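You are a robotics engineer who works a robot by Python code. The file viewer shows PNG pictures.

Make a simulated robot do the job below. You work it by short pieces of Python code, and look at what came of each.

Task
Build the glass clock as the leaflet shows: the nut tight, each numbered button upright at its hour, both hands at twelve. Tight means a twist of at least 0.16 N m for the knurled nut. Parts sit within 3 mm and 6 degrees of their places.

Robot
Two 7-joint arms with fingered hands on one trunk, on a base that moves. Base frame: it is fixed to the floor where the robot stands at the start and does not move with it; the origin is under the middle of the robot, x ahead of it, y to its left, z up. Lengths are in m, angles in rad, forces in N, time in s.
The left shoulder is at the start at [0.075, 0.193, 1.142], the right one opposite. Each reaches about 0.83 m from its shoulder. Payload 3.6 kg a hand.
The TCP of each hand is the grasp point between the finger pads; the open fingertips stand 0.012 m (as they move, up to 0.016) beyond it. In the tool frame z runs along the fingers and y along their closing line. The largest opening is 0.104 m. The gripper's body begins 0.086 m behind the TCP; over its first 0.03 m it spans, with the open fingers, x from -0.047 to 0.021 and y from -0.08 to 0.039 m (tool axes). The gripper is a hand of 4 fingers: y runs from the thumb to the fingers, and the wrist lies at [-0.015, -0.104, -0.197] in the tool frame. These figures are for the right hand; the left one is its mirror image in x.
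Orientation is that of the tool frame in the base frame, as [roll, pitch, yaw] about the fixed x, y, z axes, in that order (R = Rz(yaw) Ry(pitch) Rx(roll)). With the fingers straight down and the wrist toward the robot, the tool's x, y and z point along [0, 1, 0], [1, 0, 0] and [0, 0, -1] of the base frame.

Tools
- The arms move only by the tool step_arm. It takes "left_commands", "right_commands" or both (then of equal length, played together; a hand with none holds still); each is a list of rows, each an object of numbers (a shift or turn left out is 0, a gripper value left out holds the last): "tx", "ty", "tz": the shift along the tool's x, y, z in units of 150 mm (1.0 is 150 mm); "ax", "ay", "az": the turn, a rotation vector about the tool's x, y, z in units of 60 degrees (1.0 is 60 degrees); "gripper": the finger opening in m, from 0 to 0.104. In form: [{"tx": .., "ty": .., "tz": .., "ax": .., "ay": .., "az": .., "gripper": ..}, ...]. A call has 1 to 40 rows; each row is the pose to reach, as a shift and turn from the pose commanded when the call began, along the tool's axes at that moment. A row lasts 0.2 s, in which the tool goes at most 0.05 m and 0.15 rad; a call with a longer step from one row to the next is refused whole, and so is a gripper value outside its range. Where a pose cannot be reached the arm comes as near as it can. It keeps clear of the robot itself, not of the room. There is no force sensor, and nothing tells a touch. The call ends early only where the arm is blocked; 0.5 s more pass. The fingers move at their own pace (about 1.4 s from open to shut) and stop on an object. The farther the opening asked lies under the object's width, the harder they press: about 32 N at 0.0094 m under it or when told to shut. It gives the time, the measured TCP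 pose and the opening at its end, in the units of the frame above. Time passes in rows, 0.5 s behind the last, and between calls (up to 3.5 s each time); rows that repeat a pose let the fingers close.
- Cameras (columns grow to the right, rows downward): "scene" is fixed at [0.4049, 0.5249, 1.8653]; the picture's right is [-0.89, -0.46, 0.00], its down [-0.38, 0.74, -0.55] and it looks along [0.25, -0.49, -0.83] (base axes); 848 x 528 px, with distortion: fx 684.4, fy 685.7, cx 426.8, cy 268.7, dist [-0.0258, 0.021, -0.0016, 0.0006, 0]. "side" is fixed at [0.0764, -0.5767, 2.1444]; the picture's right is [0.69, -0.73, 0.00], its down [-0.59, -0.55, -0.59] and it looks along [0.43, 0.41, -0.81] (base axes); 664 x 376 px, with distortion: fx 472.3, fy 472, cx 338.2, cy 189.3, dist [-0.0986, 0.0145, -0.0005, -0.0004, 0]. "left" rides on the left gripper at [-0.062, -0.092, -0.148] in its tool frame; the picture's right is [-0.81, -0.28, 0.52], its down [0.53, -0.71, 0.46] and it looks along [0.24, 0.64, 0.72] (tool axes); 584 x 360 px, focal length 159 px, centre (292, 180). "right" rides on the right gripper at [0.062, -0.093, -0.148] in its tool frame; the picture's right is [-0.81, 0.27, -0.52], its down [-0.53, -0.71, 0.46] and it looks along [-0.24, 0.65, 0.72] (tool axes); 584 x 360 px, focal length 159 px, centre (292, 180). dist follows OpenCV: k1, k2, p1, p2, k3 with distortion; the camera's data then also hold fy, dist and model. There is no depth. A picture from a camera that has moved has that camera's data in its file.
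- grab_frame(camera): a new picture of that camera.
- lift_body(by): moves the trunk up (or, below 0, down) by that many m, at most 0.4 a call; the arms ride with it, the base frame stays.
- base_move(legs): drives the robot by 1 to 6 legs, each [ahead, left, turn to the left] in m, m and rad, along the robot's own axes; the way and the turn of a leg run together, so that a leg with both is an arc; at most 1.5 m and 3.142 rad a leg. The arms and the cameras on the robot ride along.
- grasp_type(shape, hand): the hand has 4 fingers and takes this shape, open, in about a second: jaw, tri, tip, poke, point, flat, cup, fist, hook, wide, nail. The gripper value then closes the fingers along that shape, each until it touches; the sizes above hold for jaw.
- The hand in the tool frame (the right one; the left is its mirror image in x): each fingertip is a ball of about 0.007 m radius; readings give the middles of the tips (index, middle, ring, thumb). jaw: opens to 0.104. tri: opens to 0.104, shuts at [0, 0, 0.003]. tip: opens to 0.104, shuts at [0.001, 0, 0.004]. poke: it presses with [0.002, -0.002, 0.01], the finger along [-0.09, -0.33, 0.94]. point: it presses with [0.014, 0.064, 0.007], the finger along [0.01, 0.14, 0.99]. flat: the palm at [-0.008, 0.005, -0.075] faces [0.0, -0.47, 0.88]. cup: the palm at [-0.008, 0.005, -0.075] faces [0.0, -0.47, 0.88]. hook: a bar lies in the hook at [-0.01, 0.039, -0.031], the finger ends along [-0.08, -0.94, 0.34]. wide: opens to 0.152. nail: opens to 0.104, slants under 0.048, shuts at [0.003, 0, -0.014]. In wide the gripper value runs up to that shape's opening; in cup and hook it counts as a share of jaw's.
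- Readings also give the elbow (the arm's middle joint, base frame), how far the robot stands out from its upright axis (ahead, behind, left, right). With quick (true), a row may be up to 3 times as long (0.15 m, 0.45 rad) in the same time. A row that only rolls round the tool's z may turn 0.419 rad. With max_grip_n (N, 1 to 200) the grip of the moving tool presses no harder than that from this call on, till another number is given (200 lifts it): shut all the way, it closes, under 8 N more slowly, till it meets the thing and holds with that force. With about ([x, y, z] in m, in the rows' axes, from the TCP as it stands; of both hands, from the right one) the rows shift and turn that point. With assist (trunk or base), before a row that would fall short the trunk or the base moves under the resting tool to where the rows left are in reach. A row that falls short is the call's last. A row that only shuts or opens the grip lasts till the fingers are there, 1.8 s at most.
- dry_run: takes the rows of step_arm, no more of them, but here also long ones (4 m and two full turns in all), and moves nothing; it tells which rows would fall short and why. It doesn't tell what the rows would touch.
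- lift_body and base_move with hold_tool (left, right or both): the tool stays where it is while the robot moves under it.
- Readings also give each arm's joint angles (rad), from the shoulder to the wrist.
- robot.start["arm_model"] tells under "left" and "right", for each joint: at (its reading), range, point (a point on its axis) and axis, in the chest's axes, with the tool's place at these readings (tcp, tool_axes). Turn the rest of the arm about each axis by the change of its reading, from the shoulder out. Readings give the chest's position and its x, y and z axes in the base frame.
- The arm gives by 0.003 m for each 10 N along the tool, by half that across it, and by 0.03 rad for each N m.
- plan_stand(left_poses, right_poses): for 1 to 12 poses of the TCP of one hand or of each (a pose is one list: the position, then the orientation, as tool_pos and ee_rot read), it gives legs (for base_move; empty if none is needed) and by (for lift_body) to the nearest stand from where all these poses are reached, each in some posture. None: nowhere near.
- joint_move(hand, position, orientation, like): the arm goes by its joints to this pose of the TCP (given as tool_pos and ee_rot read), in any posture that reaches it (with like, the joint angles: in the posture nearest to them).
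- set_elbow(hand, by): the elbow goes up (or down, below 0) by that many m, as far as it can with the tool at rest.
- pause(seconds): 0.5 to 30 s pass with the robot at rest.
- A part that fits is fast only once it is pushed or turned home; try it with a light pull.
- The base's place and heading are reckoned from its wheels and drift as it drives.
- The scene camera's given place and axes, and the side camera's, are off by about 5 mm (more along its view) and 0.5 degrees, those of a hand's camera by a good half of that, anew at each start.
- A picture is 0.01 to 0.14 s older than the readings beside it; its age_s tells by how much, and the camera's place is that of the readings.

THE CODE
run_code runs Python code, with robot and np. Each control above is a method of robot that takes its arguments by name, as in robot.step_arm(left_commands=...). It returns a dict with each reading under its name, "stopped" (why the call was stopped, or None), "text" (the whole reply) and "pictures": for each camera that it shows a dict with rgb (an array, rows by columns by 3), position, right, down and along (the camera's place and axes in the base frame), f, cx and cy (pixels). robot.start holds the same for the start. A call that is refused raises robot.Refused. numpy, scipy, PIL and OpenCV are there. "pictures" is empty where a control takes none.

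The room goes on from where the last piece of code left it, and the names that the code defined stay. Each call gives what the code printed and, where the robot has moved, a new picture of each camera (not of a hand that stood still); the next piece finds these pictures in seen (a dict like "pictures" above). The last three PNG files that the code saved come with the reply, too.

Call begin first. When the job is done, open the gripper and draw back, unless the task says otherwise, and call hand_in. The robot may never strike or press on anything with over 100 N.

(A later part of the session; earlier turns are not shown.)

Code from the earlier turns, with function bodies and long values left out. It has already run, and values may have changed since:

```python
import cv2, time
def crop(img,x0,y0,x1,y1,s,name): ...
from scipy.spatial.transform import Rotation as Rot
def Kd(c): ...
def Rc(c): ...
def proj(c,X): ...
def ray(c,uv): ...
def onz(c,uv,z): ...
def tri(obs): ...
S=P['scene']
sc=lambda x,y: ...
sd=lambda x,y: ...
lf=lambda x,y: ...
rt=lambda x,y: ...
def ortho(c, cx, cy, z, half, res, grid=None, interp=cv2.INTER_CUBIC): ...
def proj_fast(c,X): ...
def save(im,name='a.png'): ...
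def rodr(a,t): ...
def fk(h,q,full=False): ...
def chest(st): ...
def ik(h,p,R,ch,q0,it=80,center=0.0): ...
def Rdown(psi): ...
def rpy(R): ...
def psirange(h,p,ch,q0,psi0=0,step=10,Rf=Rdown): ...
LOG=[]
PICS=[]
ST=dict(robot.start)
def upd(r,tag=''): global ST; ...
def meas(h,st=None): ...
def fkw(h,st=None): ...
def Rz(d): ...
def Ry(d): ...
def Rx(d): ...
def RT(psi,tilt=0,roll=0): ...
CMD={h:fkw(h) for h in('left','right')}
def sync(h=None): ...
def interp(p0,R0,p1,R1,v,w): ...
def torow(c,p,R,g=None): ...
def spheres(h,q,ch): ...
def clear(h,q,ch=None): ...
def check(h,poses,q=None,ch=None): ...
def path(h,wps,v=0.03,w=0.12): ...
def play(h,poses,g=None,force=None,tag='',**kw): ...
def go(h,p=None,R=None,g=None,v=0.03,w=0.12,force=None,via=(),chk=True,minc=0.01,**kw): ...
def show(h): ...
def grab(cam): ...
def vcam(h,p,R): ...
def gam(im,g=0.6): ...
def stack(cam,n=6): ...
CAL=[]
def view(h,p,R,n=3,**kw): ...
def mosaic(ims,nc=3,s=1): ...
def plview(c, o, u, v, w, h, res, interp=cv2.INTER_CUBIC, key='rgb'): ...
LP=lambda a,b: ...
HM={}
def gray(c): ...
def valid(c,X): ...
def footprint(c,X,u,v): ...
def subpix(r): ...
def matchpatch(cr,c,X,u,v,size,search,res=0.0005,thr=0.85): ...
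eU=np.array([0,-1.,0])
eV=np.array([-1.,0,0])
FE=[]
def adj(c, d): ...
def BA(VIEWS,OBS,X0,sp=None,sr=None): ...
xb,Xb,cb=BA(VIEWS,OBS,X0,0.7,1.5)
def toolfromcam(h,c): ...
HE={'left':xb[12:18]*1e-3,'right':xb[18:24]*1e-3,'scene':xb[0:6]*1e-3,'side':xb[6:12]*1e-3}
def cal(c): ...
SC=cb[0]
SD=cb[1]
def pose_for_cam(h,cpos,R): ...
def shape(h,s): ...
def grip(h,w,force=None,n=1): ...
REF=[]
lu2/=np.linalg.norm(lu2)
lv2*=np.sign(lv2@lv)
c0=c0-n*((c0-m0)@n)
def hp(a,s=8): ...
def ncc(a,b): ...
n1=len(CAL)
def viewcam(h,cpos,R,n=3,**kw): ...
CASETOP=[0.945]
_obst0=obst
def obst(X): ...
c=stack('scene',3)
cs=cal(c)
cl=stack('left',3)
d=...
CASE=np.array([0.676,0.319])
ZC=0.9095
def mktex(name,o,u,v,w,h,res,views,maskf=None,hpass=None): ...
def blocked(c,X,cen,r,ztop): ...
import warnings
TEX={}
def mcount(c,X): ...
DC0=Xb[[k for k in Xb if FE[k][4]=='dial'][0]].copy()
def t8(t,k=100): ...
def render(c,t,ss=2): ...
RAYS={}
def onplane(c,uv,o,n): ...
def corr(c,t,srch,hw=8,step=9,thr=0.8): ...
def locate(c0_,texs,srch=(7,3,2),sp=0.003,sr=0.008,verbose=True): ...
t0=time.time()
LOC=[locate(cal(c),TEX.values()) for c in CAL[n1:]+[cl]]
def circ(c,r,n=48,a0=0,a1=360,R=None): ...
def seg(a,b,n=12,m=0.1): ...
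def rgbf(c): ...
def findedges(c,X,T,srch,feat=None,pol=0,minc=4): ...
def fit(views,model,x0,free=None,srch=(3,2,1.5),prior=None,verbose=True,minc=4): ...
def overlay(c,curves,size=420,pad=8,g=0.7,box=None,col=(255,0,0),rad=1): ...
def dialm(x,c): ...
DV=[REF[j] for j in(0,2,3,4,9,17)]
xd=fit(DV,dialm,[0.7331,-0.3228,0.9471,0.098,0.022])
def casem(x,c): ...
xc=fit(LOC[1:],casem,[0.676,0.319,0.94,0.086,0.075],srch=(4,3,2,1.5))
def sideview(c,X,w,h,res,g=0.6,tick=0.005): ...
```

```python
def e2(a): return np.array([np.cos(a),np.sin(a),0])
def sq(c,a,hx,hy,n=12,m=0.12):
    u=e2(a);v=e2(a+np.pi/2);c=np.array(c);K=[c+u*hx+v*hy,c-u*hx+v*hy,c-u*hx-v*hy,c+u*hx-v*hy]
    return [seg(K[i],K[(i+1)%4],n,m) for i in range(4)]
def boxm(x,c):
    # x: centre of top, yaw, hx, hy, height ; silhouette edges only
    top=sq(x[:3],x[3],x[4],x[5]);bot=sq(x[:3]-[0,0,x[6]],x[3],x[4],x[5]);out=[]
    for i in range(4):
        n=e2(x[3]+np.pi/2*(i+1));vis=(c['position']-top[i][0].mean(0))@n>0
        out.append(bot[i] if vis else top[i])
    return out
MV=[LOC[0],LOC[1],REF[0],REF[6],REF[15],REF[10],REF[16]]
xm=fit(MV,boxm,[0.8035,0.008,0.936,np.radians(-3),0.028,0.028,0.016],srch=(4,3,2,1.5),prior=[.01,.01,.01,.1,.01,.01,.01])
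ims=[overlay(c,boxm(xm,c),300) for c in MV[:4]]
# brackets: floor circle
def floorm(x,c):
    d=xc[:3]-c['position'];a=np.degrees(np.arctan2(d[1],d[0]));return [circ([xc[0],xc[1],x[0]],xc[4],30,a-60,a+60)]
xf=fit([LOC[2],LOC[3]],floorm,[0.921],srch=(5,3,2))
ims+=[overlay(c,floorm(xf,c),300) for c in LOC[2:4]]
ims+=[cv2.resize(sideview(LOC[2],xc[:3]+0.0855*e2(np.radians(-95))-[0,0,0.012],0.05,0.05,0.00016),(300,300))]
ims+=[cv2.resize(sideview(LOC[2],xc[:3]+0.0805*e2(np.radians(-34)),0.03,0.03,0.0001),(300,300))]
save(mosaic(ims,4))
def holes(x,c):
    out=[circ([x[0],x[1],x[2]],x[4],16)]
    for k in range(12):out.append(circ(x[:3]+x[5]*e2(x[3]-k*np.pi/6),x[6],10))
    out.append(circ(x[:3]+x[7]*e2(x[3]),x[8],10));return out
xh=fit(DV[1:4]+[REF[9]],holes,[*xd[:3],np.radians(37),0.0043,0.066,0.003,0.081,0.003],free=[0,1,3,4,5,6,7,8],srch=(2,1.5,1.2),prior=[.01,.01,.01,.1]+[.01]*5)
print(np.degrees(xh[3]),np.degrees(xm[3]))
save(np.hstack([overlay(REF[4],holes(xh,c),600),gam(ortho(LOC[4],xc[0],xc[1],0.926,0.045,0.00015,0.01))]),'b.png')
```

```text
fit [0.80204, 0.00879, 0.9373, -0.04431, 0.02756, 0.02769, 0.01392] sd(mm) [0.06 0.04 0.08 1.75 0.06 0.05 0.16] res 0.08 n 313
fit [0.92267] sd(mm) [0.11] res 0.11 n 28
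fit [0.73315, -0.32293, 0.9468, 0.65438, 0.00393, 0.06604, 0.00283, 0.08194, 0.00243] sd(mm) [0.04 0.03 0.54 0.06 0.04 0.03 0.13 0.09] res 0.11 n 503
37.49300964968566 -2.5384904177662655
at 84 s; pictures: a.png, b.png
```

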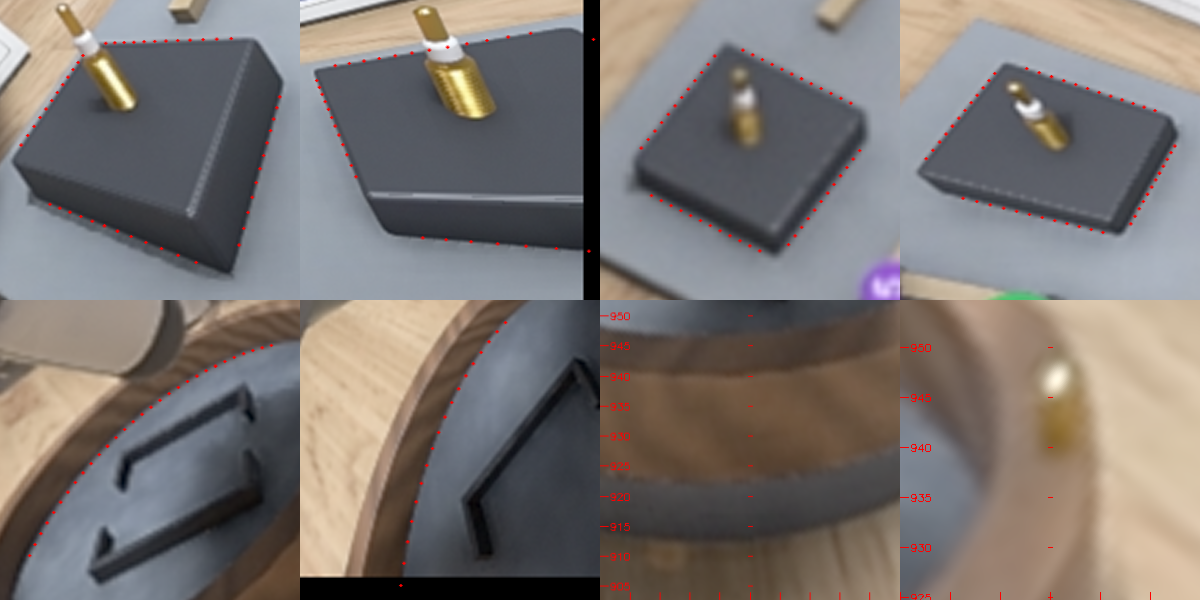

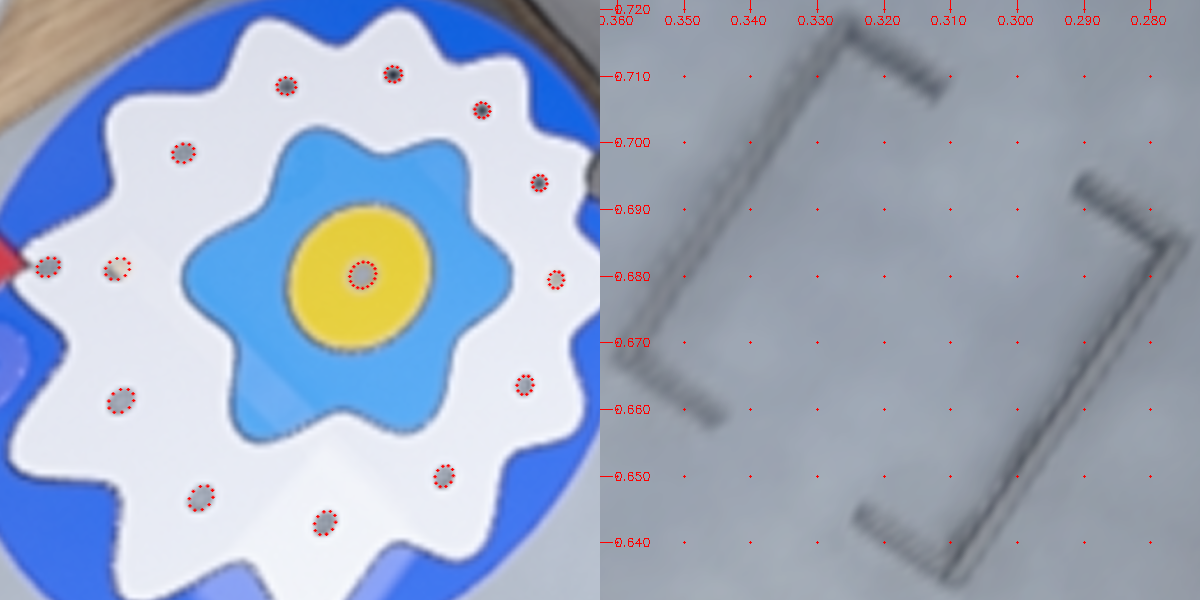

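```python
ZM=0.923
print('wall',onz(SC,[[570,258],[800,372]],0.0))
print('knobs',tri([(cal(cl),np.array([318,228.])),(SC,np.array([157,518.]))]))
print('bar',onz(cal(PICS[1]),[[170+303/5,170+182/5],[170+522/5,170+513/5]],ZM))
RD=0.0976;TD=0.004
def cradleR(h,alpha,rho):
    th=np.radians(alpha+(90 if h=='left' else -90));r=e2(th);t=e2(np.radians(alpha));rr=np.radians(rho)
    z=-np.array([0,0,1.])*np.cos(rr)-r*np.sin(rr);return np.c_[np.cross(t,z),t,z],r
def cradle(h,cen,alpha,rho=40,rad=0.092,dz=-0.0075):
    # cen = centre of the dial's underside; rad, dz = place of the line through the two ball centres
    R,r=cradleR(h,alpha,rho);return np.array(cen)+r*rad+[0,0,dz]-R@[0,0,0.0037],R
def gap(rad,dz,rho,yb,slant=0.3):
    s=np.linspace(0,0.02,81);rr=np.radians(rho)
    r=np.hypot(rad+s*np.sin(rr),yb+slant*s);z=dz+s*np.cos(rr)
    return (np.hypot(np.maximum(r-RD,0),np.maximum(np.maximum(-z,z-TD),0))-0.007).min()
from scipy.optimize import brentq
for rho in(30,40,50):
    rad=brentq(lambda r:gap(r,-0.0075,rho,0.042),0.07,0.11);print(rho,rad,np.hypot(rad,0.042))
cp_,cR_=chest(ST);b_=np.array(ST['robot x, y, heading'])
def chestat(x,y,hd):
    Rr_=Rz(np.degrees(hd-b_[2]));return np.r_[x,y,0]+Rr_@(cp_-np.r_[b_[:2],0]),Rr_@cR_
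def armq(h,pose,ch):
    q,e,m=ik(h,*pose,ch,np.array([1.2,1.0,-0.9,2.0,1.0,-1.2,0.8])*([1,1,1,1,-1,-1,-1] if h=='right' else 1),center=0.1)
    X,rr,nm=spheres(h,q,ch);return q,e,m,X,rr,nm
for cen,bs in(([0.733,-0.323,0.943],[(0.25,-0.40,0),(0.25,-0.45,0.2),(0.2,-0.35,0)]),([0.676,0.318,0.94],[(0.19,0.24,0),(0.19,0.19,0.2)])):
  for b in bs:
    for al in(0,20,40):
        o=[]
        for h in('left','right'):
            q,e,m,X,rr,nm=armq(h,cradle(h,cen,al),chestat(*b));ob=obst(X)
            o.append((round(e,3),round(m,2),q[3].round(2),[(k,round(float((ob[k]-rr).min()),3)) for k in('oven','fan')]))
        print(cen[1],b,al,o)
```

```text
wall [[ 0.5694 -0.8278 -0.    ]
 [-0.1897 -0.7618  0.    ]]
knobs (array([0.7308, 0.4956, 1.1158]), [array([-0.2, -1.4]), array([2. , 1.2])])
bar [[ 0.7906 -0.29    0.923 ]
 [ 0.6704 -0.2823  0.923 ]]
30 0.09185652954361692 0.10100307925898779
40 0.09096676894042745 0.10019457595828786
50 0.09006244967298413 0.09937426649338751
-0.323 (0.25, -0.4, 0) 0 [(np.float64(0.0), np.float64(0.67), np.float64(1.84), [('oven', 0.458), ('fan', 0.057)]), (np.float64(0.0), np.float64(0.33), np.float64(1.9), [('oven', 0.886), ('fan', 0.104)])]
-0.323 (0.25, -0.4, 0) 20 [(np.float64(0.0), np.float64(0.36), np.float64(2.15), [('oven', 0.496), ('fan', 0.106)]), (np.float64(0.0), np.float64(0.37), np.float64(1.54), [('oven', 0.866), ('fan', 0.066)])]
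-0.323 (0.25, -0.4, 0) 40 [(np.float64(0.0), np.float64(0.18), np.float64(2.34), [('oven', 0.539), ('fan', 0.154)]), (np.float64(0.076), np.float64(0.0), np.float64(1.25), [('oven', 0.882), ('fan', 0.074)])]
-0.323 (0.25, -0.45, 0.2) 0 [(np.float64(0.0), np.float64(0.9), np.float64(1.62), [('oven', 0.494), ('fan', 0.057)]), (np.float64(0.0), np.float64(0.14), np.float64(2.02), [('oven', 0.886), ('fan', 0.104)])]
-0.323 (0.25, -0.45, 0.2) 20 [(np.float64(0.0), np.float64(0.54), np.float64(1.97), [('oven', 0.54), ('fan', 0.106)]), (np.float64(0.0), np.float64(0.74), np.float64(1.7), [('oven', 0.866), ('fan', 0.066)])]
-0.323 (0.25, -0.45, 0.2) 40 [(np.float64(0.0), np.float64(0.3), np.float64(2.21), [('oven', 0.602), ('fan', 0.154)]), (np.float64(0.034), np.float64(0.0), np.float64(1.34), [('oven', 0.853), ('fan', 0.044)])]
-0.323 (0.2, -0.35, 0) 0 [(np.float64(0.0), np.float64(0.82), np.float64(1.69), [('oven', 0.456), ('fan', 0.057)]), (np.float64(0.0), np.float64(0.61), np.float64(1.7), [('oven', 0.886), ('fan', 0.104)])]
-0.323 (0.2, -0.35, 0) 20 [(np.float64(0.0), np.float64(0.51), np.float64(2.01), [('oven', 0.494), ('fan', 0.106)]), (np.float64(0.0), np.float64(0.0), np.float64(1.27), [('oven', 0.866), ('fan', 0.066)])]
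-0.323 (0.2, -0.35, 0) 40 [(np.float64(0.0), np.float64(0.35), np.float64(2.17), [('oven', 0.544), ('fan', 0.154)]), (np.float64(0.104), np.float64(0.0), np.float64(1.15), [('oven', 0.886), ('fan', 0.084)])]
0.318 (0.19, 0.24, 0) 0 [(np.float64(0.0), np.float64(0.69), np.float64(1.83), [('oven', -0.001), ('fan', 0.558)]), (np.float64(0.0), np.float64(0.33), np.float64(1.88), [('oven', 0.247), ('fan', 0.292)])]
0.318 (0.19, 0.24, 0) 20 [(np.float64(0.0), np.float64(0.38), np.float64(2.13), [('oven', 0.048), ('fan', 0.576)]), (np.float64(0.0), np.float64(0.35), np.float64(1.52), [('oven', 0.225), ('fan', 0.214)])]
0.318 (0.19, 0.24, 0) 40 [(np.float64(0.0), np.float64(0.19), np.float64(2.32), [('oven', 0.097), ('fan', 0.568)]), (np.float64(0.075), np.float64(0.0), np.float64(1.23), [('oven', 0.239), ('fan', 0.165)])]
0.318 (0.19, 0.19, 0.2) 0 [(np.float64(0.0), np.float64(0.92), np.float64(1.6), [('oven', -0.001), ('fan', 0.558)]), (np.float64(0.0), np.float64(0.14), np.float64(2.0), [('oven', 0.247), ('fan', 0.292)])]
0.318 (0.19, 0.19, 0.2) 20 [(np.float64(0.0), np.float64(0.56), np.float64(1.95), [('oven', 0.048), ('fan', 0.576)]), (np.float64(0.0), np.float64(0.73), np.float64(1.68), [('oven', 0.225), ('fan', 0.214)])]
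0.318 (0.19, 0.19, 0.2) 40 [(np.float64(0.0), np.float64(0.32), np.float64(2.19), [('oven', 0.097), ('fan', 0.568)]), (np.float64(0.039), np.float64(0.0), np.float64(1.32), [('oven', 0.217), ('fan', 0.158)])]
at 84 s; pictures: none, as the robot has not moved
```

```python
ODO=[np.eye(3),np.zeros(3)]
def _odo(st): return st.get('ODO',(np.eye(3),np.zeros(3)))
def upd(r,tag=''):
    for k in list(ST):
        if 'out of reach' in k: del ST[k]
    ST.update({k:v for k,v in r.items() if k!='pictures'});ST['ODO']=(ODO[0].copy(),ODO[1].copy())
    LOG.append((tag,{k:v for k,v in r.items() if k not in('pictures','text')}))
    if r.get('stopped'): print('STOPPED',tag,r['stopped'])
    return r
def meas(h,st=None):
    st=st or ST;A,t=_odo(st)
    return A@np.array(st[h+'_tool_pos'])+t,A@Rot.from_euler('xyz',st[h+'_ee_rot']).as_matrix()
def chest(st):
    A,t=_odo(st);U,_,Vt=np.linalg.svd(np.array(st['chest axes']).T)
    return A@np.array(st['chest position'])+t,A@U@Vt
def basepose():
    b=ST['robot x, y, heading'];p=ODO[0]@np.r_[b[:2],0]+ODO[1];return np.array([p[0],p[1],b[2]+np.arctan2(ODO[0][1,0],ODO[0][0,0])])
def avgpose(L,w=None):
    w=np.ones(len(L)) if w is None else np.array(w,float)
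    return np.average([l[0] for l in L],0,w),Rot.from_matrix([l[1] for l in L]).mean(w).as_matrix()
def sync(h=None):
    for hh in([h] if h else('left','right')): CMD[hh]=avgpose([fkw(hh),meas(hh)])
def snap(cam,n=2,keep=True):
    cs=[robot.grab_frame(camera=cam)['pictures'][cam] for _ in range(n)]
    c=dict(cs[0]);c['rgbf']=np.mean([x['rgb'].astype(np.float32) for x in cs],0);c['rgb']=np.clip(c['rgbf']+0.5,0,255).astype(np.uint8);c['st']=dict(ST);c['name']=cam
    if cam in HM:
        M=Rc(c)@ODO[0].T;c['position']=ODO[0]@np.array(c['position'])+ODO[1];c['right'],c['down'],c['along']=M
        p,R=avgpose([toolfromcam(cam,c),meas(cam),fkw(cam)],[1.3,1,0.7]);c.update({k:v for k,v in vcam(cam,p,R).items() if k in('position','right','down','along')})
        c['tool']=(p,R);c['cmd']=CMD[cam];c=cal(c)
    else: c.update({k:(SC if cam=='scene' else SD)[k] for k in('position','right','down','along')})
    return c
def toolof(c):
    # tool pose that belongs to a (located) hand picture
    h=c['name'];v=adj(vcam(h,np.zeros(3),np.eye(3)),HE[h]);R=Rc(c).T@Rc(v);return np.array(c['position'])-R@v['position'],R
def camof(h,p,R):
    v=adj(vcam(h,p,R),HE[h]);v['name']=h;return v
def fixodo(locs):
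    # locs: located hand pictures; correct x, y, heading
    A=[];B=[];dth=[]
    for c in locs:
        p,R=toolof(c);A.append(c['tool'][0]);B.append(p);dth.append(Rot.from_matrix(R@c['tool'][1].T).as_rotvec()[2])
    A=np.array(A);B=np.array(B);th=np.mean(dth);M=Rz(np.degrees(th));t=B.mean(0)-M@A.mean(0);print('odo fix',((B-A)*1e3).round(1).tolist(),np.degrees(dth).round(2));t[2]=0
    ODO[1]=M@ODO[1]+t;ODO[0]=M@ODO[0];ST['ODO']=(ODO[0].copy(),ODO[1].copy())
    for h in CMD: CMD[h]=(M@CMD[h][0]+t,M@CMD[h][1])
def drive(x,y,hd,**kw):
    b=basepose();d=Rz(-np.degrees(b[2]))@np.array([x-b[0],y-b[1],0]);th=hd-b[2]
    if abs(th)>1e-4: d=Rz(-np.degrees(th/2))@d*(th/2)/np.sin(th/2)
    r=upd(robot.base_move(legs=[[float(d[0]),float(d[1]),float(th)]],**kw));b2=basepose()
    M=Rz(np.degrees(b2[2]-b[2]));t=np.r_[b2[:2],0]-M@np.r_[b[:2],0]
    if 'hold_tool' in kw: sync()
    else:
        for h in CMD: CMD[h]=(M@CMD[h][0]+t,M@CMD[h][1])
    print('base',b2);return r
def play2(PL,PR,gl=None,gr=None,force=None,**kw):
    n=max(len(PL),len(PR));PL=list(PL)+[PL[-1]]*(n-len(PL));PR=list(PR)+[PR[-1]]*(n-len(PR))
    for i in range(0,n,40):
        a=dict(left_commands=[torow(CMD['left'],p,R,gl) for p,R in PL[i:i+40]],right_commands=[torow(CMD['right'],p,R,gr) for p,R in PR[i:i+40]]);a.update(kw)
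        if force is not None:a['max_grip_n']=force
        r=upd(robot.step_arm(**a));CMD['left']=PL[i:i+40][-1];CMD['right']=PR[i:i+40][-1]
        if r.get('stopped') or 'short' in r['text']:
            print('!!',[l for l in r['text'].split('\n') if 'short' in l or 'block' in l]);sync();r['bad']=True;break
    return r
def play(h,poses,g=None,force=None,tag='',**kw):
    r=None;gs=g if isinstance(g,(list,tuple,np.ndarray)) else [g]*len(poses);i=0
    while i<len(poses):
        c=CMD[h];sg=[]
        while i<len(poses) and len(sg)<40 and (not sg or np.linalg.norm(Rot.from_matrix(c[1].T@poses[i][1]).as_rotvec())<2.9):
            sg.append((poses[i],gs[i]));i+=1
        a={h+'_commands':[torow(c,p,R,gg) for (p,R),gg in sg]};a.update(kw)
        if force is not None:a['max_grip_n']=force
        r=upd(robot.step_arm(**a),tag);CMD[h]=sg[-1][0]
        if r.get('stopped') or 'short' in r['text']:
            print('!!',[l for l in r['text'].split('\n') if 'short' in l or 'block' in l]);sync(h);raise RuntimeError('move fell short')
    return r
_obst1=obst
def obst(X):
    X=np.atleast_2d(X);out=_obst1(X);out['wall']=np.maximum(X[:,1]+0.78+0.08*X[:,0],0);return out
DB=np.array([0.7331,-0.3229,0.9428])
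for b in((0.27,-0.26,0.1),(0.29,-0.24,0.0),(0.25,-0.28,0.1)):
    for h in('left','right'):
        q,e,m,X,rr,nm=armq(h,cradle(h,DB,20,30),chestat(*b));ob=obst(X)
        print(b,h,round(e,3),q.round(2),X[9].round(2),[(k,round(float((ob[k]-rr).min()),3)) for k in('wall','fan','mat')])
```

```text
(0.27, -0.26, 0.1) left 0.0 [ 0.84  0.53 -1.07  2.14  0.14 -1.35  1.66] [0.43 0.08 1.04] [('wall', 0.553), ('fan', 0.104), ('mat', -0.009)]
(0.27, -0.26, 0.1) right 0.0 [ 1.01  1.1  -1.02  1.74 -1.62  0.65 -2.84] [ 0.47 -0.7   1.16] [('wall', 0.059), ('fan', 0.06), ('mat', -0.008)]
(0.29, -0.24, 0.0) left 0.0 [ 0.76  0.57 -1.06  2.24  0.05 -1.45  1.74] [0.47 0.1  1.03] [('wall', 0.553), ('fan', 0.104), ('mat', -0.009)]
(0.29, -0.24, 0.0) right 0.0 [ 1.02  1.03 -1.01  1.73 -1.61  0.71 -2.91] [ 0.45 -0.69  1.15] [('wall', 0.072), ('fan', 0.06), ('mat', -0.008)]
(0.25, -0.28, 0.1) left 0.0 [ 0.86  0.57 -1.04  2.09  0.21 -1.29  1.63] [0.42 0.08 1.05] [('wall', 0.553), ('fan', 0.104), ('mat', -0.009)]
(0.25, -0.28, 0.1) right 0.0 [ 1.1   1.03 -1.09  1.68 -1.65  0.66 -2.8 ] [ 0.47 -0.71  1.15] [('wall', 0.054), ('fan', 0.06), ('mat', -0.008)]
at 84 s; pictures: none, as the robot has not moved
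```

```python
def tobase(pose,bfrom,bto):
    M=Rz(np.degrees(bto[2]-bfrom[2]));return M@(pose[0]-np.r_[bfrom[:2],0])+np.r_[bto[:2],0],M@pose[1]
BT=np.array([0.25,-0.25,0.12]);b=basepose()
hov={h:tobase(cradle(h,DB+[-0.035,0,0.13],20,30,rad=0.11),BT,b) for h in('left','right')}
print(hov)
go('right',*hov['right'],g=0.07)
go('left',[0.68,0.25,1.18],RT(10,5));shape('left','tip')
go('left',*hov['left'],g=0.07)
show('left');show('right');print(ST['left_elbow'],ST['right_elbow'])
for k in np.linspace(0,1,6):
    bb=b+(BT-b)*k;print(bb.round(2),[clear(h,ST[h+'_joint angles'],chestat(*bb))[0] for h in('left','right')])
```

```text
{'left': (array([0.7128, 0.0374, 1.0685]), array([[-0.2084,  0.9706,  0.1203],
       [ 0.8406,  0.2407, -0.4853],
       [-0.5   ,  0.    , -0.866 ]])), 'right': (array([ 0.7666, -0.1798,  1.0685]), array([[-0.2084,  0.9706, -0.1203],
       [ 0.8406,  0.2407,  0.4853],
       [ 0.5   ,  0.    , -0.866 ]]))}
left cmd [0.7128 0.0374 1.0685] fk [0.71   0.0384 1.067 ] meas [0.7113 0.0391 1.068 ] rotErr(deg) [-0.08  0.22  0.11] w 0.0707 q [1.349, 0.604, -1.225, 2.381, 0.536, -1.613, 1.932]
right cmd [ 0.7666 -0.1798  1.0685] fk [ 0.7662 -0.1794  1.068 ] meas [ 0.7676 -0.1803  1.0691] rotErr(deg) [-0.38 -0.28 -0.32] w 0.0674 q [1.389, 1.347, -1.164, 1.92, -1.419, 0.785, -2.754]
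[0.576, 0.397, 1.1446] [0.431, -0.4401, 1.2391]
[0.3  0.05 0.01] [(0.091, 'oven/fore'), (0.026, 'fan/fing')]
[ 0.29 -0.01  0.04] [(0.12, 'mat/fing'), (0.031, 'fan/fing')]
[ 0.28 -0.07  0.06] [(0.12, 'mat/fing'), (0.037, 'fan/fing')]
[ 0.27 -0.13  0.08] [(0.12, 'mat/fing'), (0.042, 'fan/fing')]
[ 0.26 -0.19  0.1 ] [(0.12, 'mat/fing'), (0.048, 'fan/fing')]
[ 0.25 -0.25  0.12] [(0.12, 'mat/fing'), (0.036, 'wall/fore')]
at 91 s; pictures: scene, right, left, side
```

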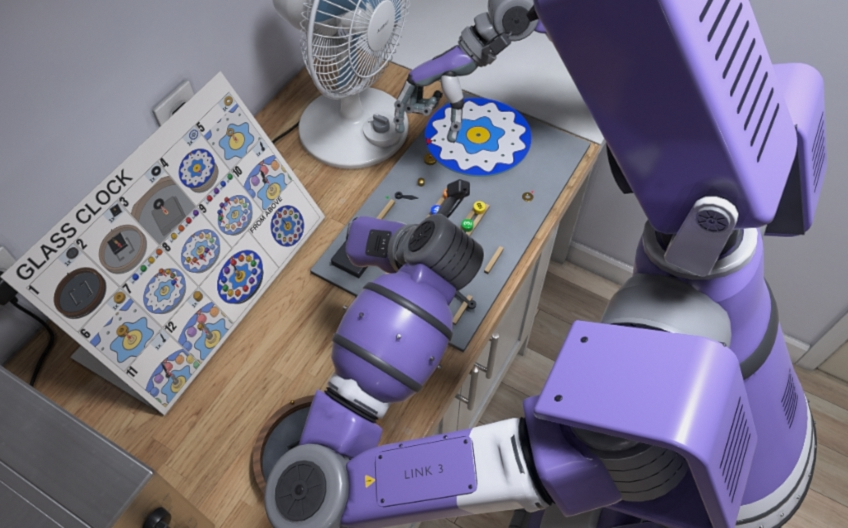

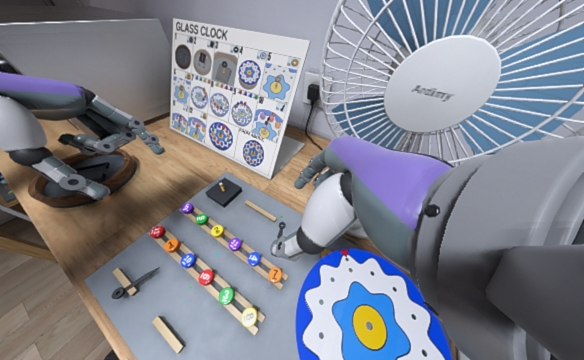

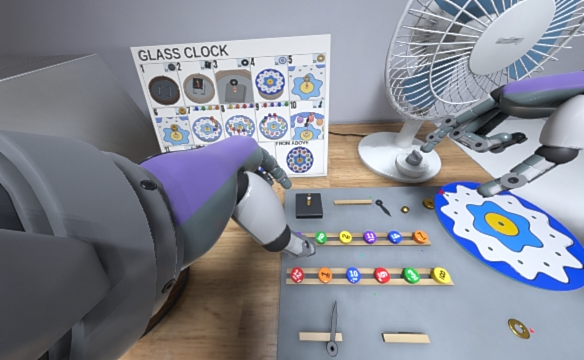

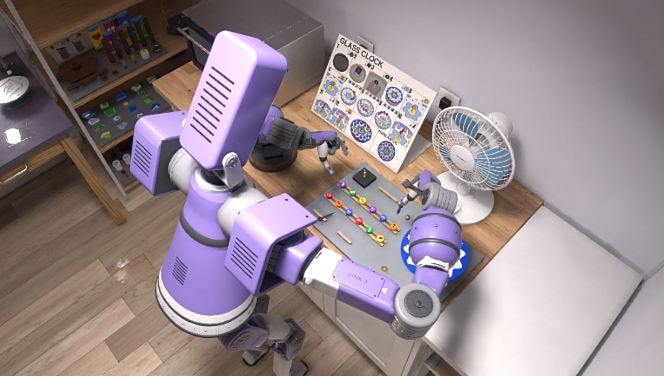

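```python
TX=lambda *n:[TEX[k] for k in n]
A1=[locate(snap(h,3),TEX.values()) for h in('left','right')]
for c in A1: print((toolof(c)[0]-c['tool'][0])*1e3)
drive(0.26,0.0,0.03);drive(0.25,-0.235,0.12)
A2=[locate(snap(h,3),TX('leaf','dial'),srch=(12,4,2),sp=0.01,sr=0.02) for h in('left','right')]
fixodo(A2);print(basepose(),ST['right_elbow'])
```

```text
left {'leaf': 171, 'counter': 40, 'dial': 61} d(mm,mrad) [ 1.1  0.1 -0.1  1.5 -5.2  3.5] sd [0.17 0.25 0.08 0.61 0.37 0.21] res 0.6
right {'leaf': 127, 'counter': 15, 'dial': 92} d(mm,mrad) [-0.5 -0.8  0.1  1.6  1.9 -0.9] sd [0.2  0.35 0.11 0.84 0.66 0.35] res 0.6
[ 0.1486 -0.0245  0.151 ]
[0.7281 0.6226 0.617 ]
base [0.2615 0.004  0.023 ]
base [ 0.2473 -0.2269  0.126 ]
left {'leaf': 127, 'dial': 47} d(mm,mrad) [ 5.9  1.  -1.  -0.   3.7  4.9] sd [0.3  0.47 0.27 1.17 0.6  0.31] res 0.38
right {'leaf': 52, 'dial': 33} d(mm,mrad) [ 4.3  3.1 -4.3 -1.3  4.3  3.9] sd [0.67 0.8  0.71 1.74 1.57 0.83] res 0.45
odo fix [[-0.9, -6.5, -0.2], [-1.4, -7.1, 1.3]] [-0.35 -0.33]
[ 0.2466 -0.231   0.12  ] [0.4336, -0.701, 1.2392]
at 96 s; pictures: scene, right, left, side
```

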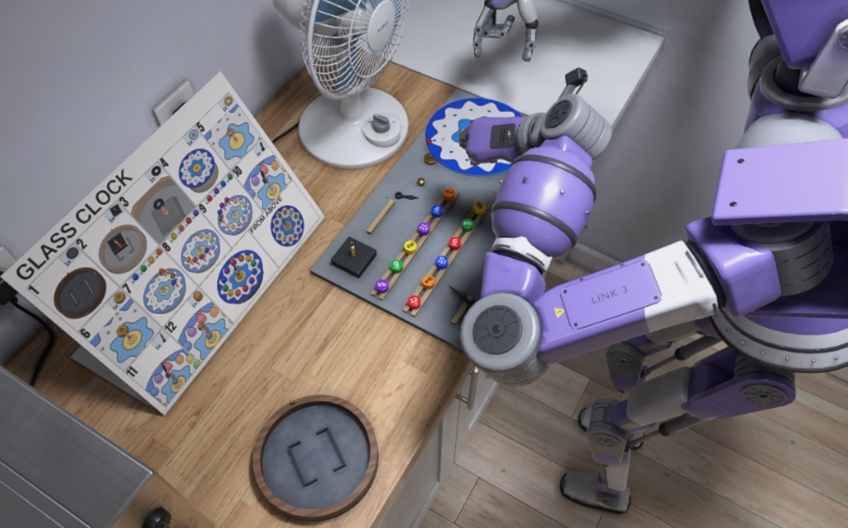

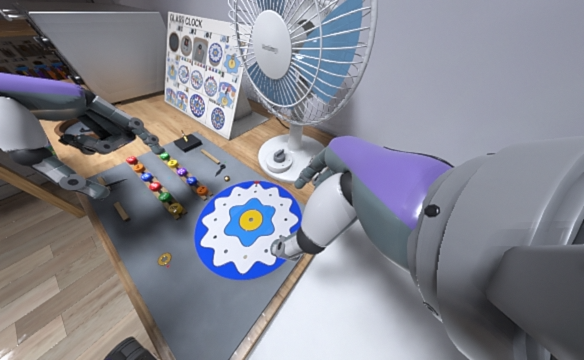

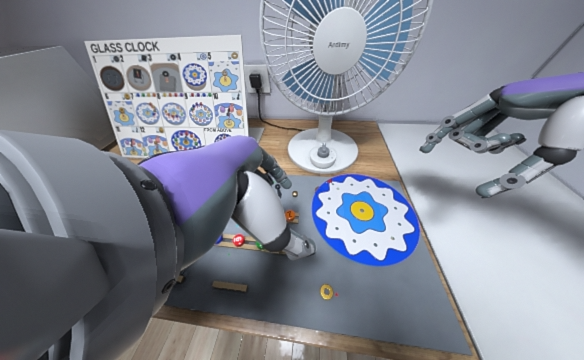

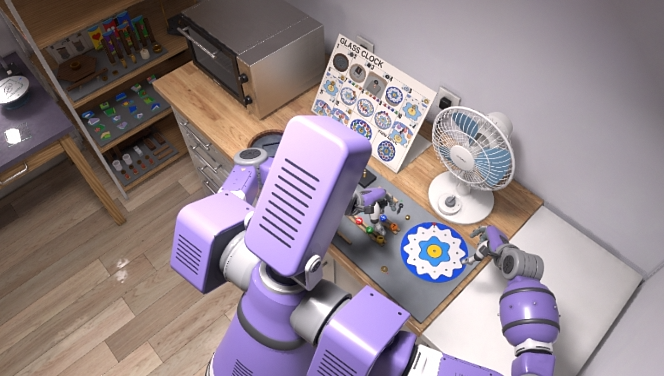

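```python
SCASE=snap('scene',4)
def go2(pl,pr,v=0.02,w=0.08,gl=None,gr=None,chk=True,minc=-0.012,**kw):
    a=path('left',[pl],v,w);b=path('right',[pr],v,w);n=max(len(a),len(b))
    f=lambda h,P_:interp(*CMD[h],np.array(P_[0]),P_[1],max(np.linalg.norm(P_[0]-CMD[h][0]),1e-6)/n*1.0001,max(np.linalg.norm(Rot.from_matrix(CMD[h][1].T@P_[1]).as_rotvec()),1e-6)/n*1.0001)
    a=f('left',pl);b=f('right',pr)
    if chk and n>2:
        for h,ps in(('left',a),('right',b)):
            c=check(h,ps[::2]+ps[-1:])
            if c['err']>0.004 or c['room'][0]<minc: raise RuntimeError(h+str(c))
    return play2(a,b,gl,gr,**kw)
def both(cen,al,rad,dz=-0.0075,rho=30): return [cradle(h,cen,al,rho,rad,dz) for h in('left','right')]
def balls(h,pose=None):
    p,R=pose or meas(h);return p+np.array(ST[h+'_fingertips'])@R.T
go2(*both(DB+[0,0,0.025],20,0.102))
A3=[locate(snap(h,2),TX('leaf','dial')) for h in('left','right')]
for c in A3:
    h=c['name'];p,R=toolof(c);print(h,'err',((p-CMD[h][0])*1e3).round(1),np.degrees(Rot.from_matrix(R@CMD[h][1].T).as_rotvec()).round(2),ST[h+'_joint angles'],ST[h+'_fingertips'])
def ballcurves(c,X,r=0.007):
    out=[]
    for x in np.atleast_2d(X):
        d=x-c['position'];d/=np.linalg.norm(d);u=np.cross(d,[0,0,1.]);u/=np.linalg.norm(u);out.append(circ(x,r,14,R=np.c_[u,np.cross(d,u),d]))
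    return out
B={c['name']:balls(c['name'],toolof(c))[[0,3]] for c in A3};print(B)
save(mosaic([overlay(c,ballcurves(c,B[h]),400) for c in A3 for h in B],4))
```

```text
left {'leaf': 222, 'dial': 123} d(mm,mrad) [-0.3 -0.2  0.1 -0.1 -0.6 -0.5] sd [0.11 0.13 0.12 0.48 0.26 0.16] res 0.48
right {'leaf': 51, 'dial': 117} d(mm,mrad) [-0.3 -1.  -1.2 -0.1  0.4  0. ] sd [0.24 0.15 0.24 0.58 1.   0.61] res 0.71
left err [-0.   0.  -1.1] [-0.12  0.18  0.28] [1.19, 0.517, -1.367, 2.08, 0.278, -1.349, 1.909] [[-0.0002, 0.0415, 0.0041], [0.0094, -0.0035, -0.0467], [0.0253, -0.0075, -0.055], [0.0, -0.0427, 0.0037]]
right err [ 2.2 -1.   1.9] [-0.32 -0.36 -0.07] [1.051, 1.162, -0.986, 1.642, -1.433, 0.707, -3.016] [[-0.001, 0.0419, 0.0044], [-0.0088, -0.0043, -0.0471], [-0.0249, -0.0072, -0.0554], [-0.0007, -0.0429, 0.0032]]
{'left': array([[ 0.7372, -0.213 ,  0.9588],
       [ 0.6581, -0.2418,  0.9594]]), 'right': array([[ 0.8098, -0.406 ,  0.9613],
       [ 0.7302, -0.4352,  0.9621]])}
at 98 s; pictures: scene, right, left, side, a.png
```

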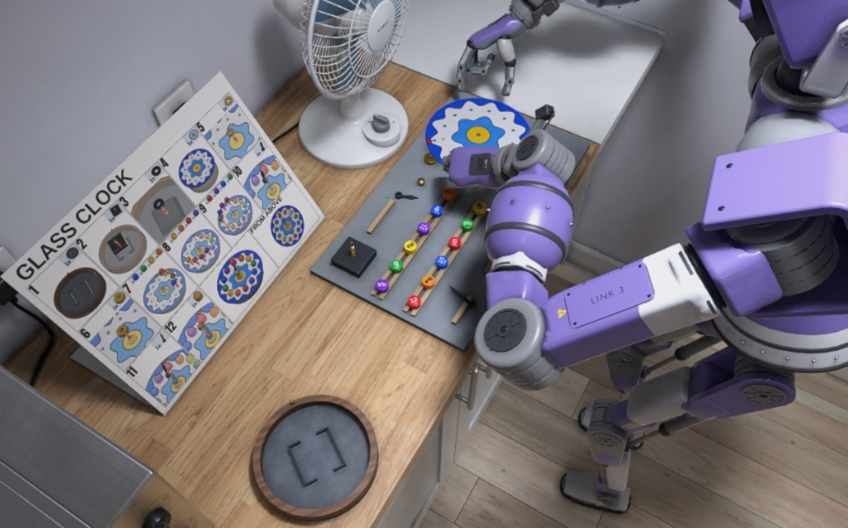

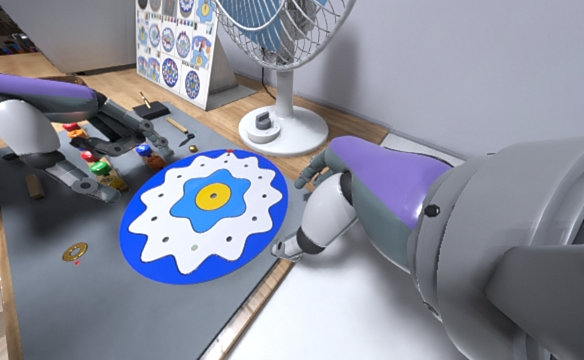

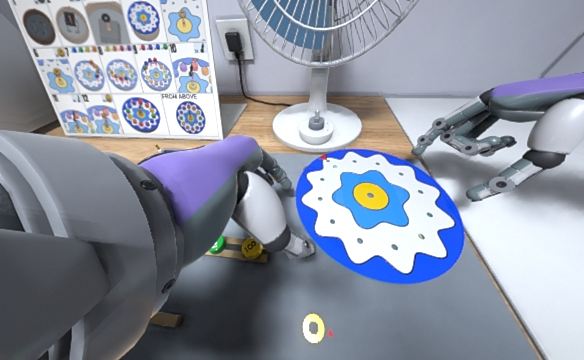

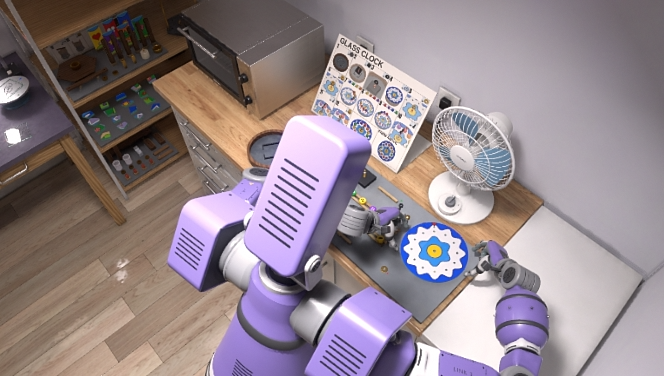

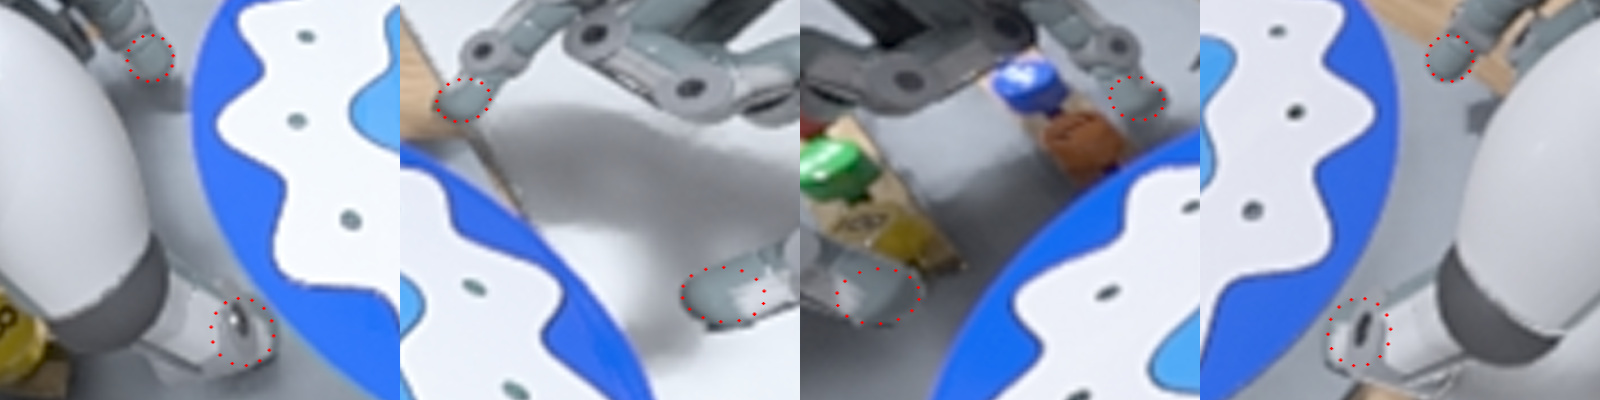

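```python
print(ST['right_elbow'])
r=upd(robot.set_elbow(hand='right',by=-0.06));print(ST['right_elbow'],ST['right_joint angles'])
def resync(h,texs,n=2,verbose=False,**kw):
    c=locate(snap(h,n),texs,verbose=verbose,**kw)
    if c['ok']:
        p,R=toolof(c);print(h,'err mm',((p-CMD[h][0])*1e3).round(1),'deg',np.degrees(Rot.from_matrix(R@CMD[h][1].T).as_rotvec()).round(2),'sd',(np.sqrt(np.diag(c['cov']))[:3]*1e3).round(2));CMD[h]=(p,R)
    else: print(h,'not located')
    return c
for h in('left','right'):resync(h,TX('leaf','dial'))
go2(*both(DB+[0,0,0.025],20,0.102));go2(*both(DB+[0,0,0.002],20,0.102),v=0.006)
A3=[resync(h,TX('leaf','dial')) for h in('left','right')]
B={h:balls(h,CMD[h])[[0,3]] for h in CMD};print(B,[np.linalg.norm((B[h]-DB)[:,:2],axis=1) for h in B])
print(ST['right_joint angles'],ST['left_elbow'])
save(mosaic([overlay(c,ballcurves(c,B[h]),400) for c in A3 for h in B],4))
```

```text
[0.4535, -0.6747, 1.1756]
[0.4404, -0.6541, 1.1142] [0.726, 0.981, -0.459, 1.642, -1.662, 0.962, -3.005]
left err mm [-0.   0.1 -0.5] deg [-0.12  0.17  0.28] sd [0.11 0.14 0.13]
right err mm [ 2.9 -0.4  2. ] deg [-0.31 -0.36 -0.1 ] sd [0.24 0.15 0.24]
Traceback (most recent call last):
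  File "code38", line 11, in <module>
    go2(*both(DB+[0,0,0.025],20,0.102));go2(*both(DB+[0,0,0.002],20,0.102),v=0.006)
                                        ~~~^^^^^^^^^^^^^^^^^^^^^^^^^^^^^^^^^^^^^^^^
  File "code37", line 10, in go2
    if c['err']>0.004 or c['room'][0]<minc: raise RuntimeError(h+str(c))
                                            ^^^^^^^^^^^^^^^^^^^^^^^^^^^^
RuntimeError: right{'err': np.float64(0.0041), 'room': (-0.003, 'mat/fing'), 'other': (0.189, 'cam/cam'), 'q': array([ 0.83,  1.07, -0.72,  1.63, -1.57,  0.78, -3.  ]), 'margin': 0.0}
at 101 s; pictures: scene, side
```

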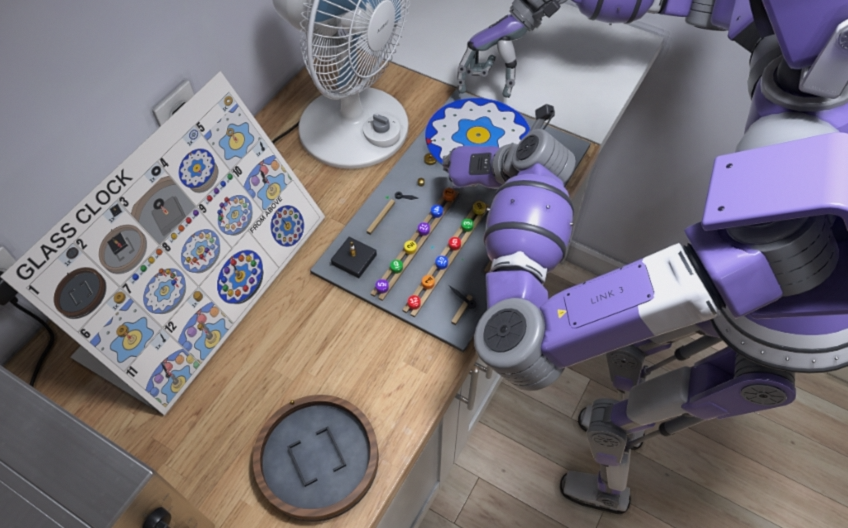

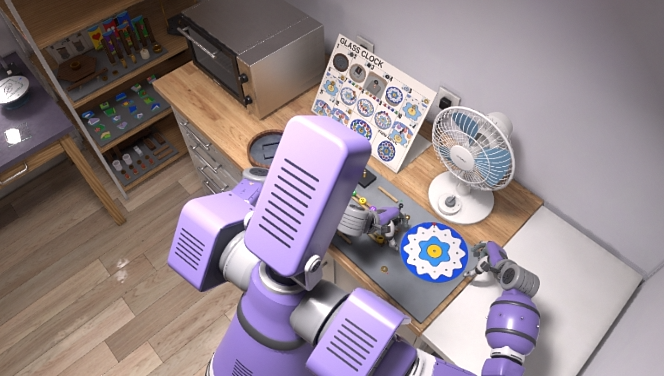

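```python
for b in((0.247,-0.231,0.12),(0.28,-0.26,0.12),(0.28,-0.27,0.2),(0.30,-0.28,0.2),(0.30,-0.25,0.12)):
  for al in(15,20):
    o=[]
    for h in('left','right'):
        q,e,m,X,rr,nm=armq(h,cradle(h,DB,al,30),chestat(*b));ob=obst(X)
        o.append((round(e,3),q[[3,5,6]].round(2),X[9].round(2),round(float((ob['wall']-rr).min()),3)))
    print(b,al,o)
```

```text
(0.247, -0.231, 0.12) 15 [(np.float64(0.0), array([ 1.98, -1.26,  1.56]), array([0.43, 0.09, 1.04]), 0.564), (np.float64(0.0), array([ 1.71,  0.61, -2.83]), array([ 0.44, -0.68,  1.17]), 0.078)]
(0.247, -0.231, 0.12) 20 [(np.float64(0.0), array([ 2.01, -1.35,  1.65]), array([0.43, 0.08, 1.04]), 0.553), (np.float64(0.001), array([ 1.63,  0.78, -3.  ]), array([ 0.44, -0.67,  1.14]), 0.094)]
(0.28, -0.26, 0.12) 15 [(np.float64(0.0), array([ 2.12, -1.27,  1.58]), array([0.44, 0.1 , 1.04]), 0.564), (np.float64(0.0), array([ 1.88,  0.52, -2.56]), array([ 0.47, -0.72,  1.18]), 0.044)]
(0.28, -0.26, 0.12) 20 [(np.float64(0.0), array([ 2.16, -1.37,  1.66]), array([0.44, 0.09, 1.04]), 0.553), (np.float64(0.0), array([ 1.8 ,  0.61, -2.8 ]), array([ 0.47, -0.71,  1.17]), 0.053)]
(0.28, -0.27, 0.2) 15 [(np.float64(0.0), array([ 2.08, -1.24,  1.52]), array([0.42, 0.09, 1.04]), 0.564), (np.float64(0.0), array([ 1.94,  0.46, -2.44]), array([ 0.48, -0.73,  1.2 ]), 0.035)]
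(0.28, -0.27, 0.2) 20 [(np.float64(0.0), array([ 2.12, -1.33,  1.61]), array([0.42, 0.08, 1.04]), 0.553), (np.float64(0.0), array([ 1.86,  0.52, -2.72]), array([ 0.49, -0.72,  1.19]), 0.042)]
(0.3, -0.28, 0.2) 15 [(np.float64(0.0), array([ 2.16, -1.25,  1.54]), array([0.43, 0.09, 1.04]), 0.564), (np.float64(0.0), array([ 2.03,  0.46, -2.29]), array([ 0.49, -0.74,  1.2 ]), 0.023)]
(0.3, -0.28, 0.2) 20 [(np.float64(0.0), array([ 2.19, -1.34,  1.62]), array([0.42, 0.08, 1.04]), 0.553), (np.float64(0.0), array([ 1.95,  0.48, -2.58]), array([ 0.5 , -0.74,  1.19]), 0.029)]
(0.3, -0.25, 0.12) 15 [(np.float64(0.0), array([ 2.18, -1.32,  1.61]), array([0.45, 0.1 , 1.04]), 0.564), (np.float64(0.0), array([ 1.95,  0.49, -2.55]), array([ 0.47, -0.72,  1.19]), 0.044)]
(0.3, -0.25, 0.12) 20 [(np.float64(0.0), array([ 2.21, -1.41,  1.68]), array([0.45, 0.09, 1.03]), 0.553), (np.float64(0.0), array([ 1.87,  0.57, -2.8 ]), array([ 0.48, -0.71,  1.18]), 0.052)]
at 101 s; pictures: none, as the robot has not moved
```

```python
go2(*both(DB+[-0.03,0,0.06],15,0.102))
drive(0.28,-0.245,0.14)
A2=[locate(snap(h,2),TX('leaf','dial'),srch=(10,4,2),sp=0.01,sr=0.02,verbose=False) for h in('left','right')];fixodo(A2)
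go2(*both(DB+[0,0,0.025],15,0.102))
for h in('left','right'):resync(h,TX('leaf','dial'))
go2(*both(DB+[0,0,0.025],15,0.102));go2(*both(DB+[0,0,0.002],15,0.102),v=0.006)
A3=[resync(h,TX('leaf','dial')) for h in('left','right')]
B={h:balls(h,CMD[h])[[0,3]] for h in CMD};print(B,[np.linalg.norm((B[h]-DB)[:,:2],axis=1) for h in B])
print(ST['right_joint angles'],ST['left_elbow'],ST['right_elbow'])
save(mosaic([overlay(c,ballcurves(c,B[h]),400) for c in A3 for h in B],4))
```

```text
base [ 0.2815 -0.2465  0.135 ]
odo fix [[0.3, -0.8, 0.1], [1.3, -0.3, 1.5]] [-0.05  0.04]
left err mm [-2.4  5.4 -0.6] deg [-0.04  0.01  0.58] sd [0.1  0.12 0.11]
right err mm [-1.7  5.6  0.7] deg [-0.03 -0.03  0.49] sd [0.23 0.17 0.24]
left err mm [ 0.3  0.4 -0.4] deg [-0.02 -0.07  0.08] sd [0.1  0.11 0.1 ]
right err mm [ 0.8 -0.3  1. ] deg [-0.05 -0.08 -0.04] sd [0.19 0.11 0.2 ]
{'left': array([[ 0.7471, -0.2135,  0.9367],
       [ 0.6657, -0.2351,  0.9369]]), 'right': array([[ 0.8009, -0.4114,  0.9373],
       [ 0.7191, -0.4336,  0.9384]])} [array([0.1103, 0.1107]), array([0.1115, 0.1116])]
[0.476, 1.112, -0.424, 1.864, -1.785, 0.745, -2.763] [0.4731, 0.1342, 1.0992] [0.4392, -0.6931, 1.1297]
at 106 s; pictures: scene, right, left, side, a.png
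```

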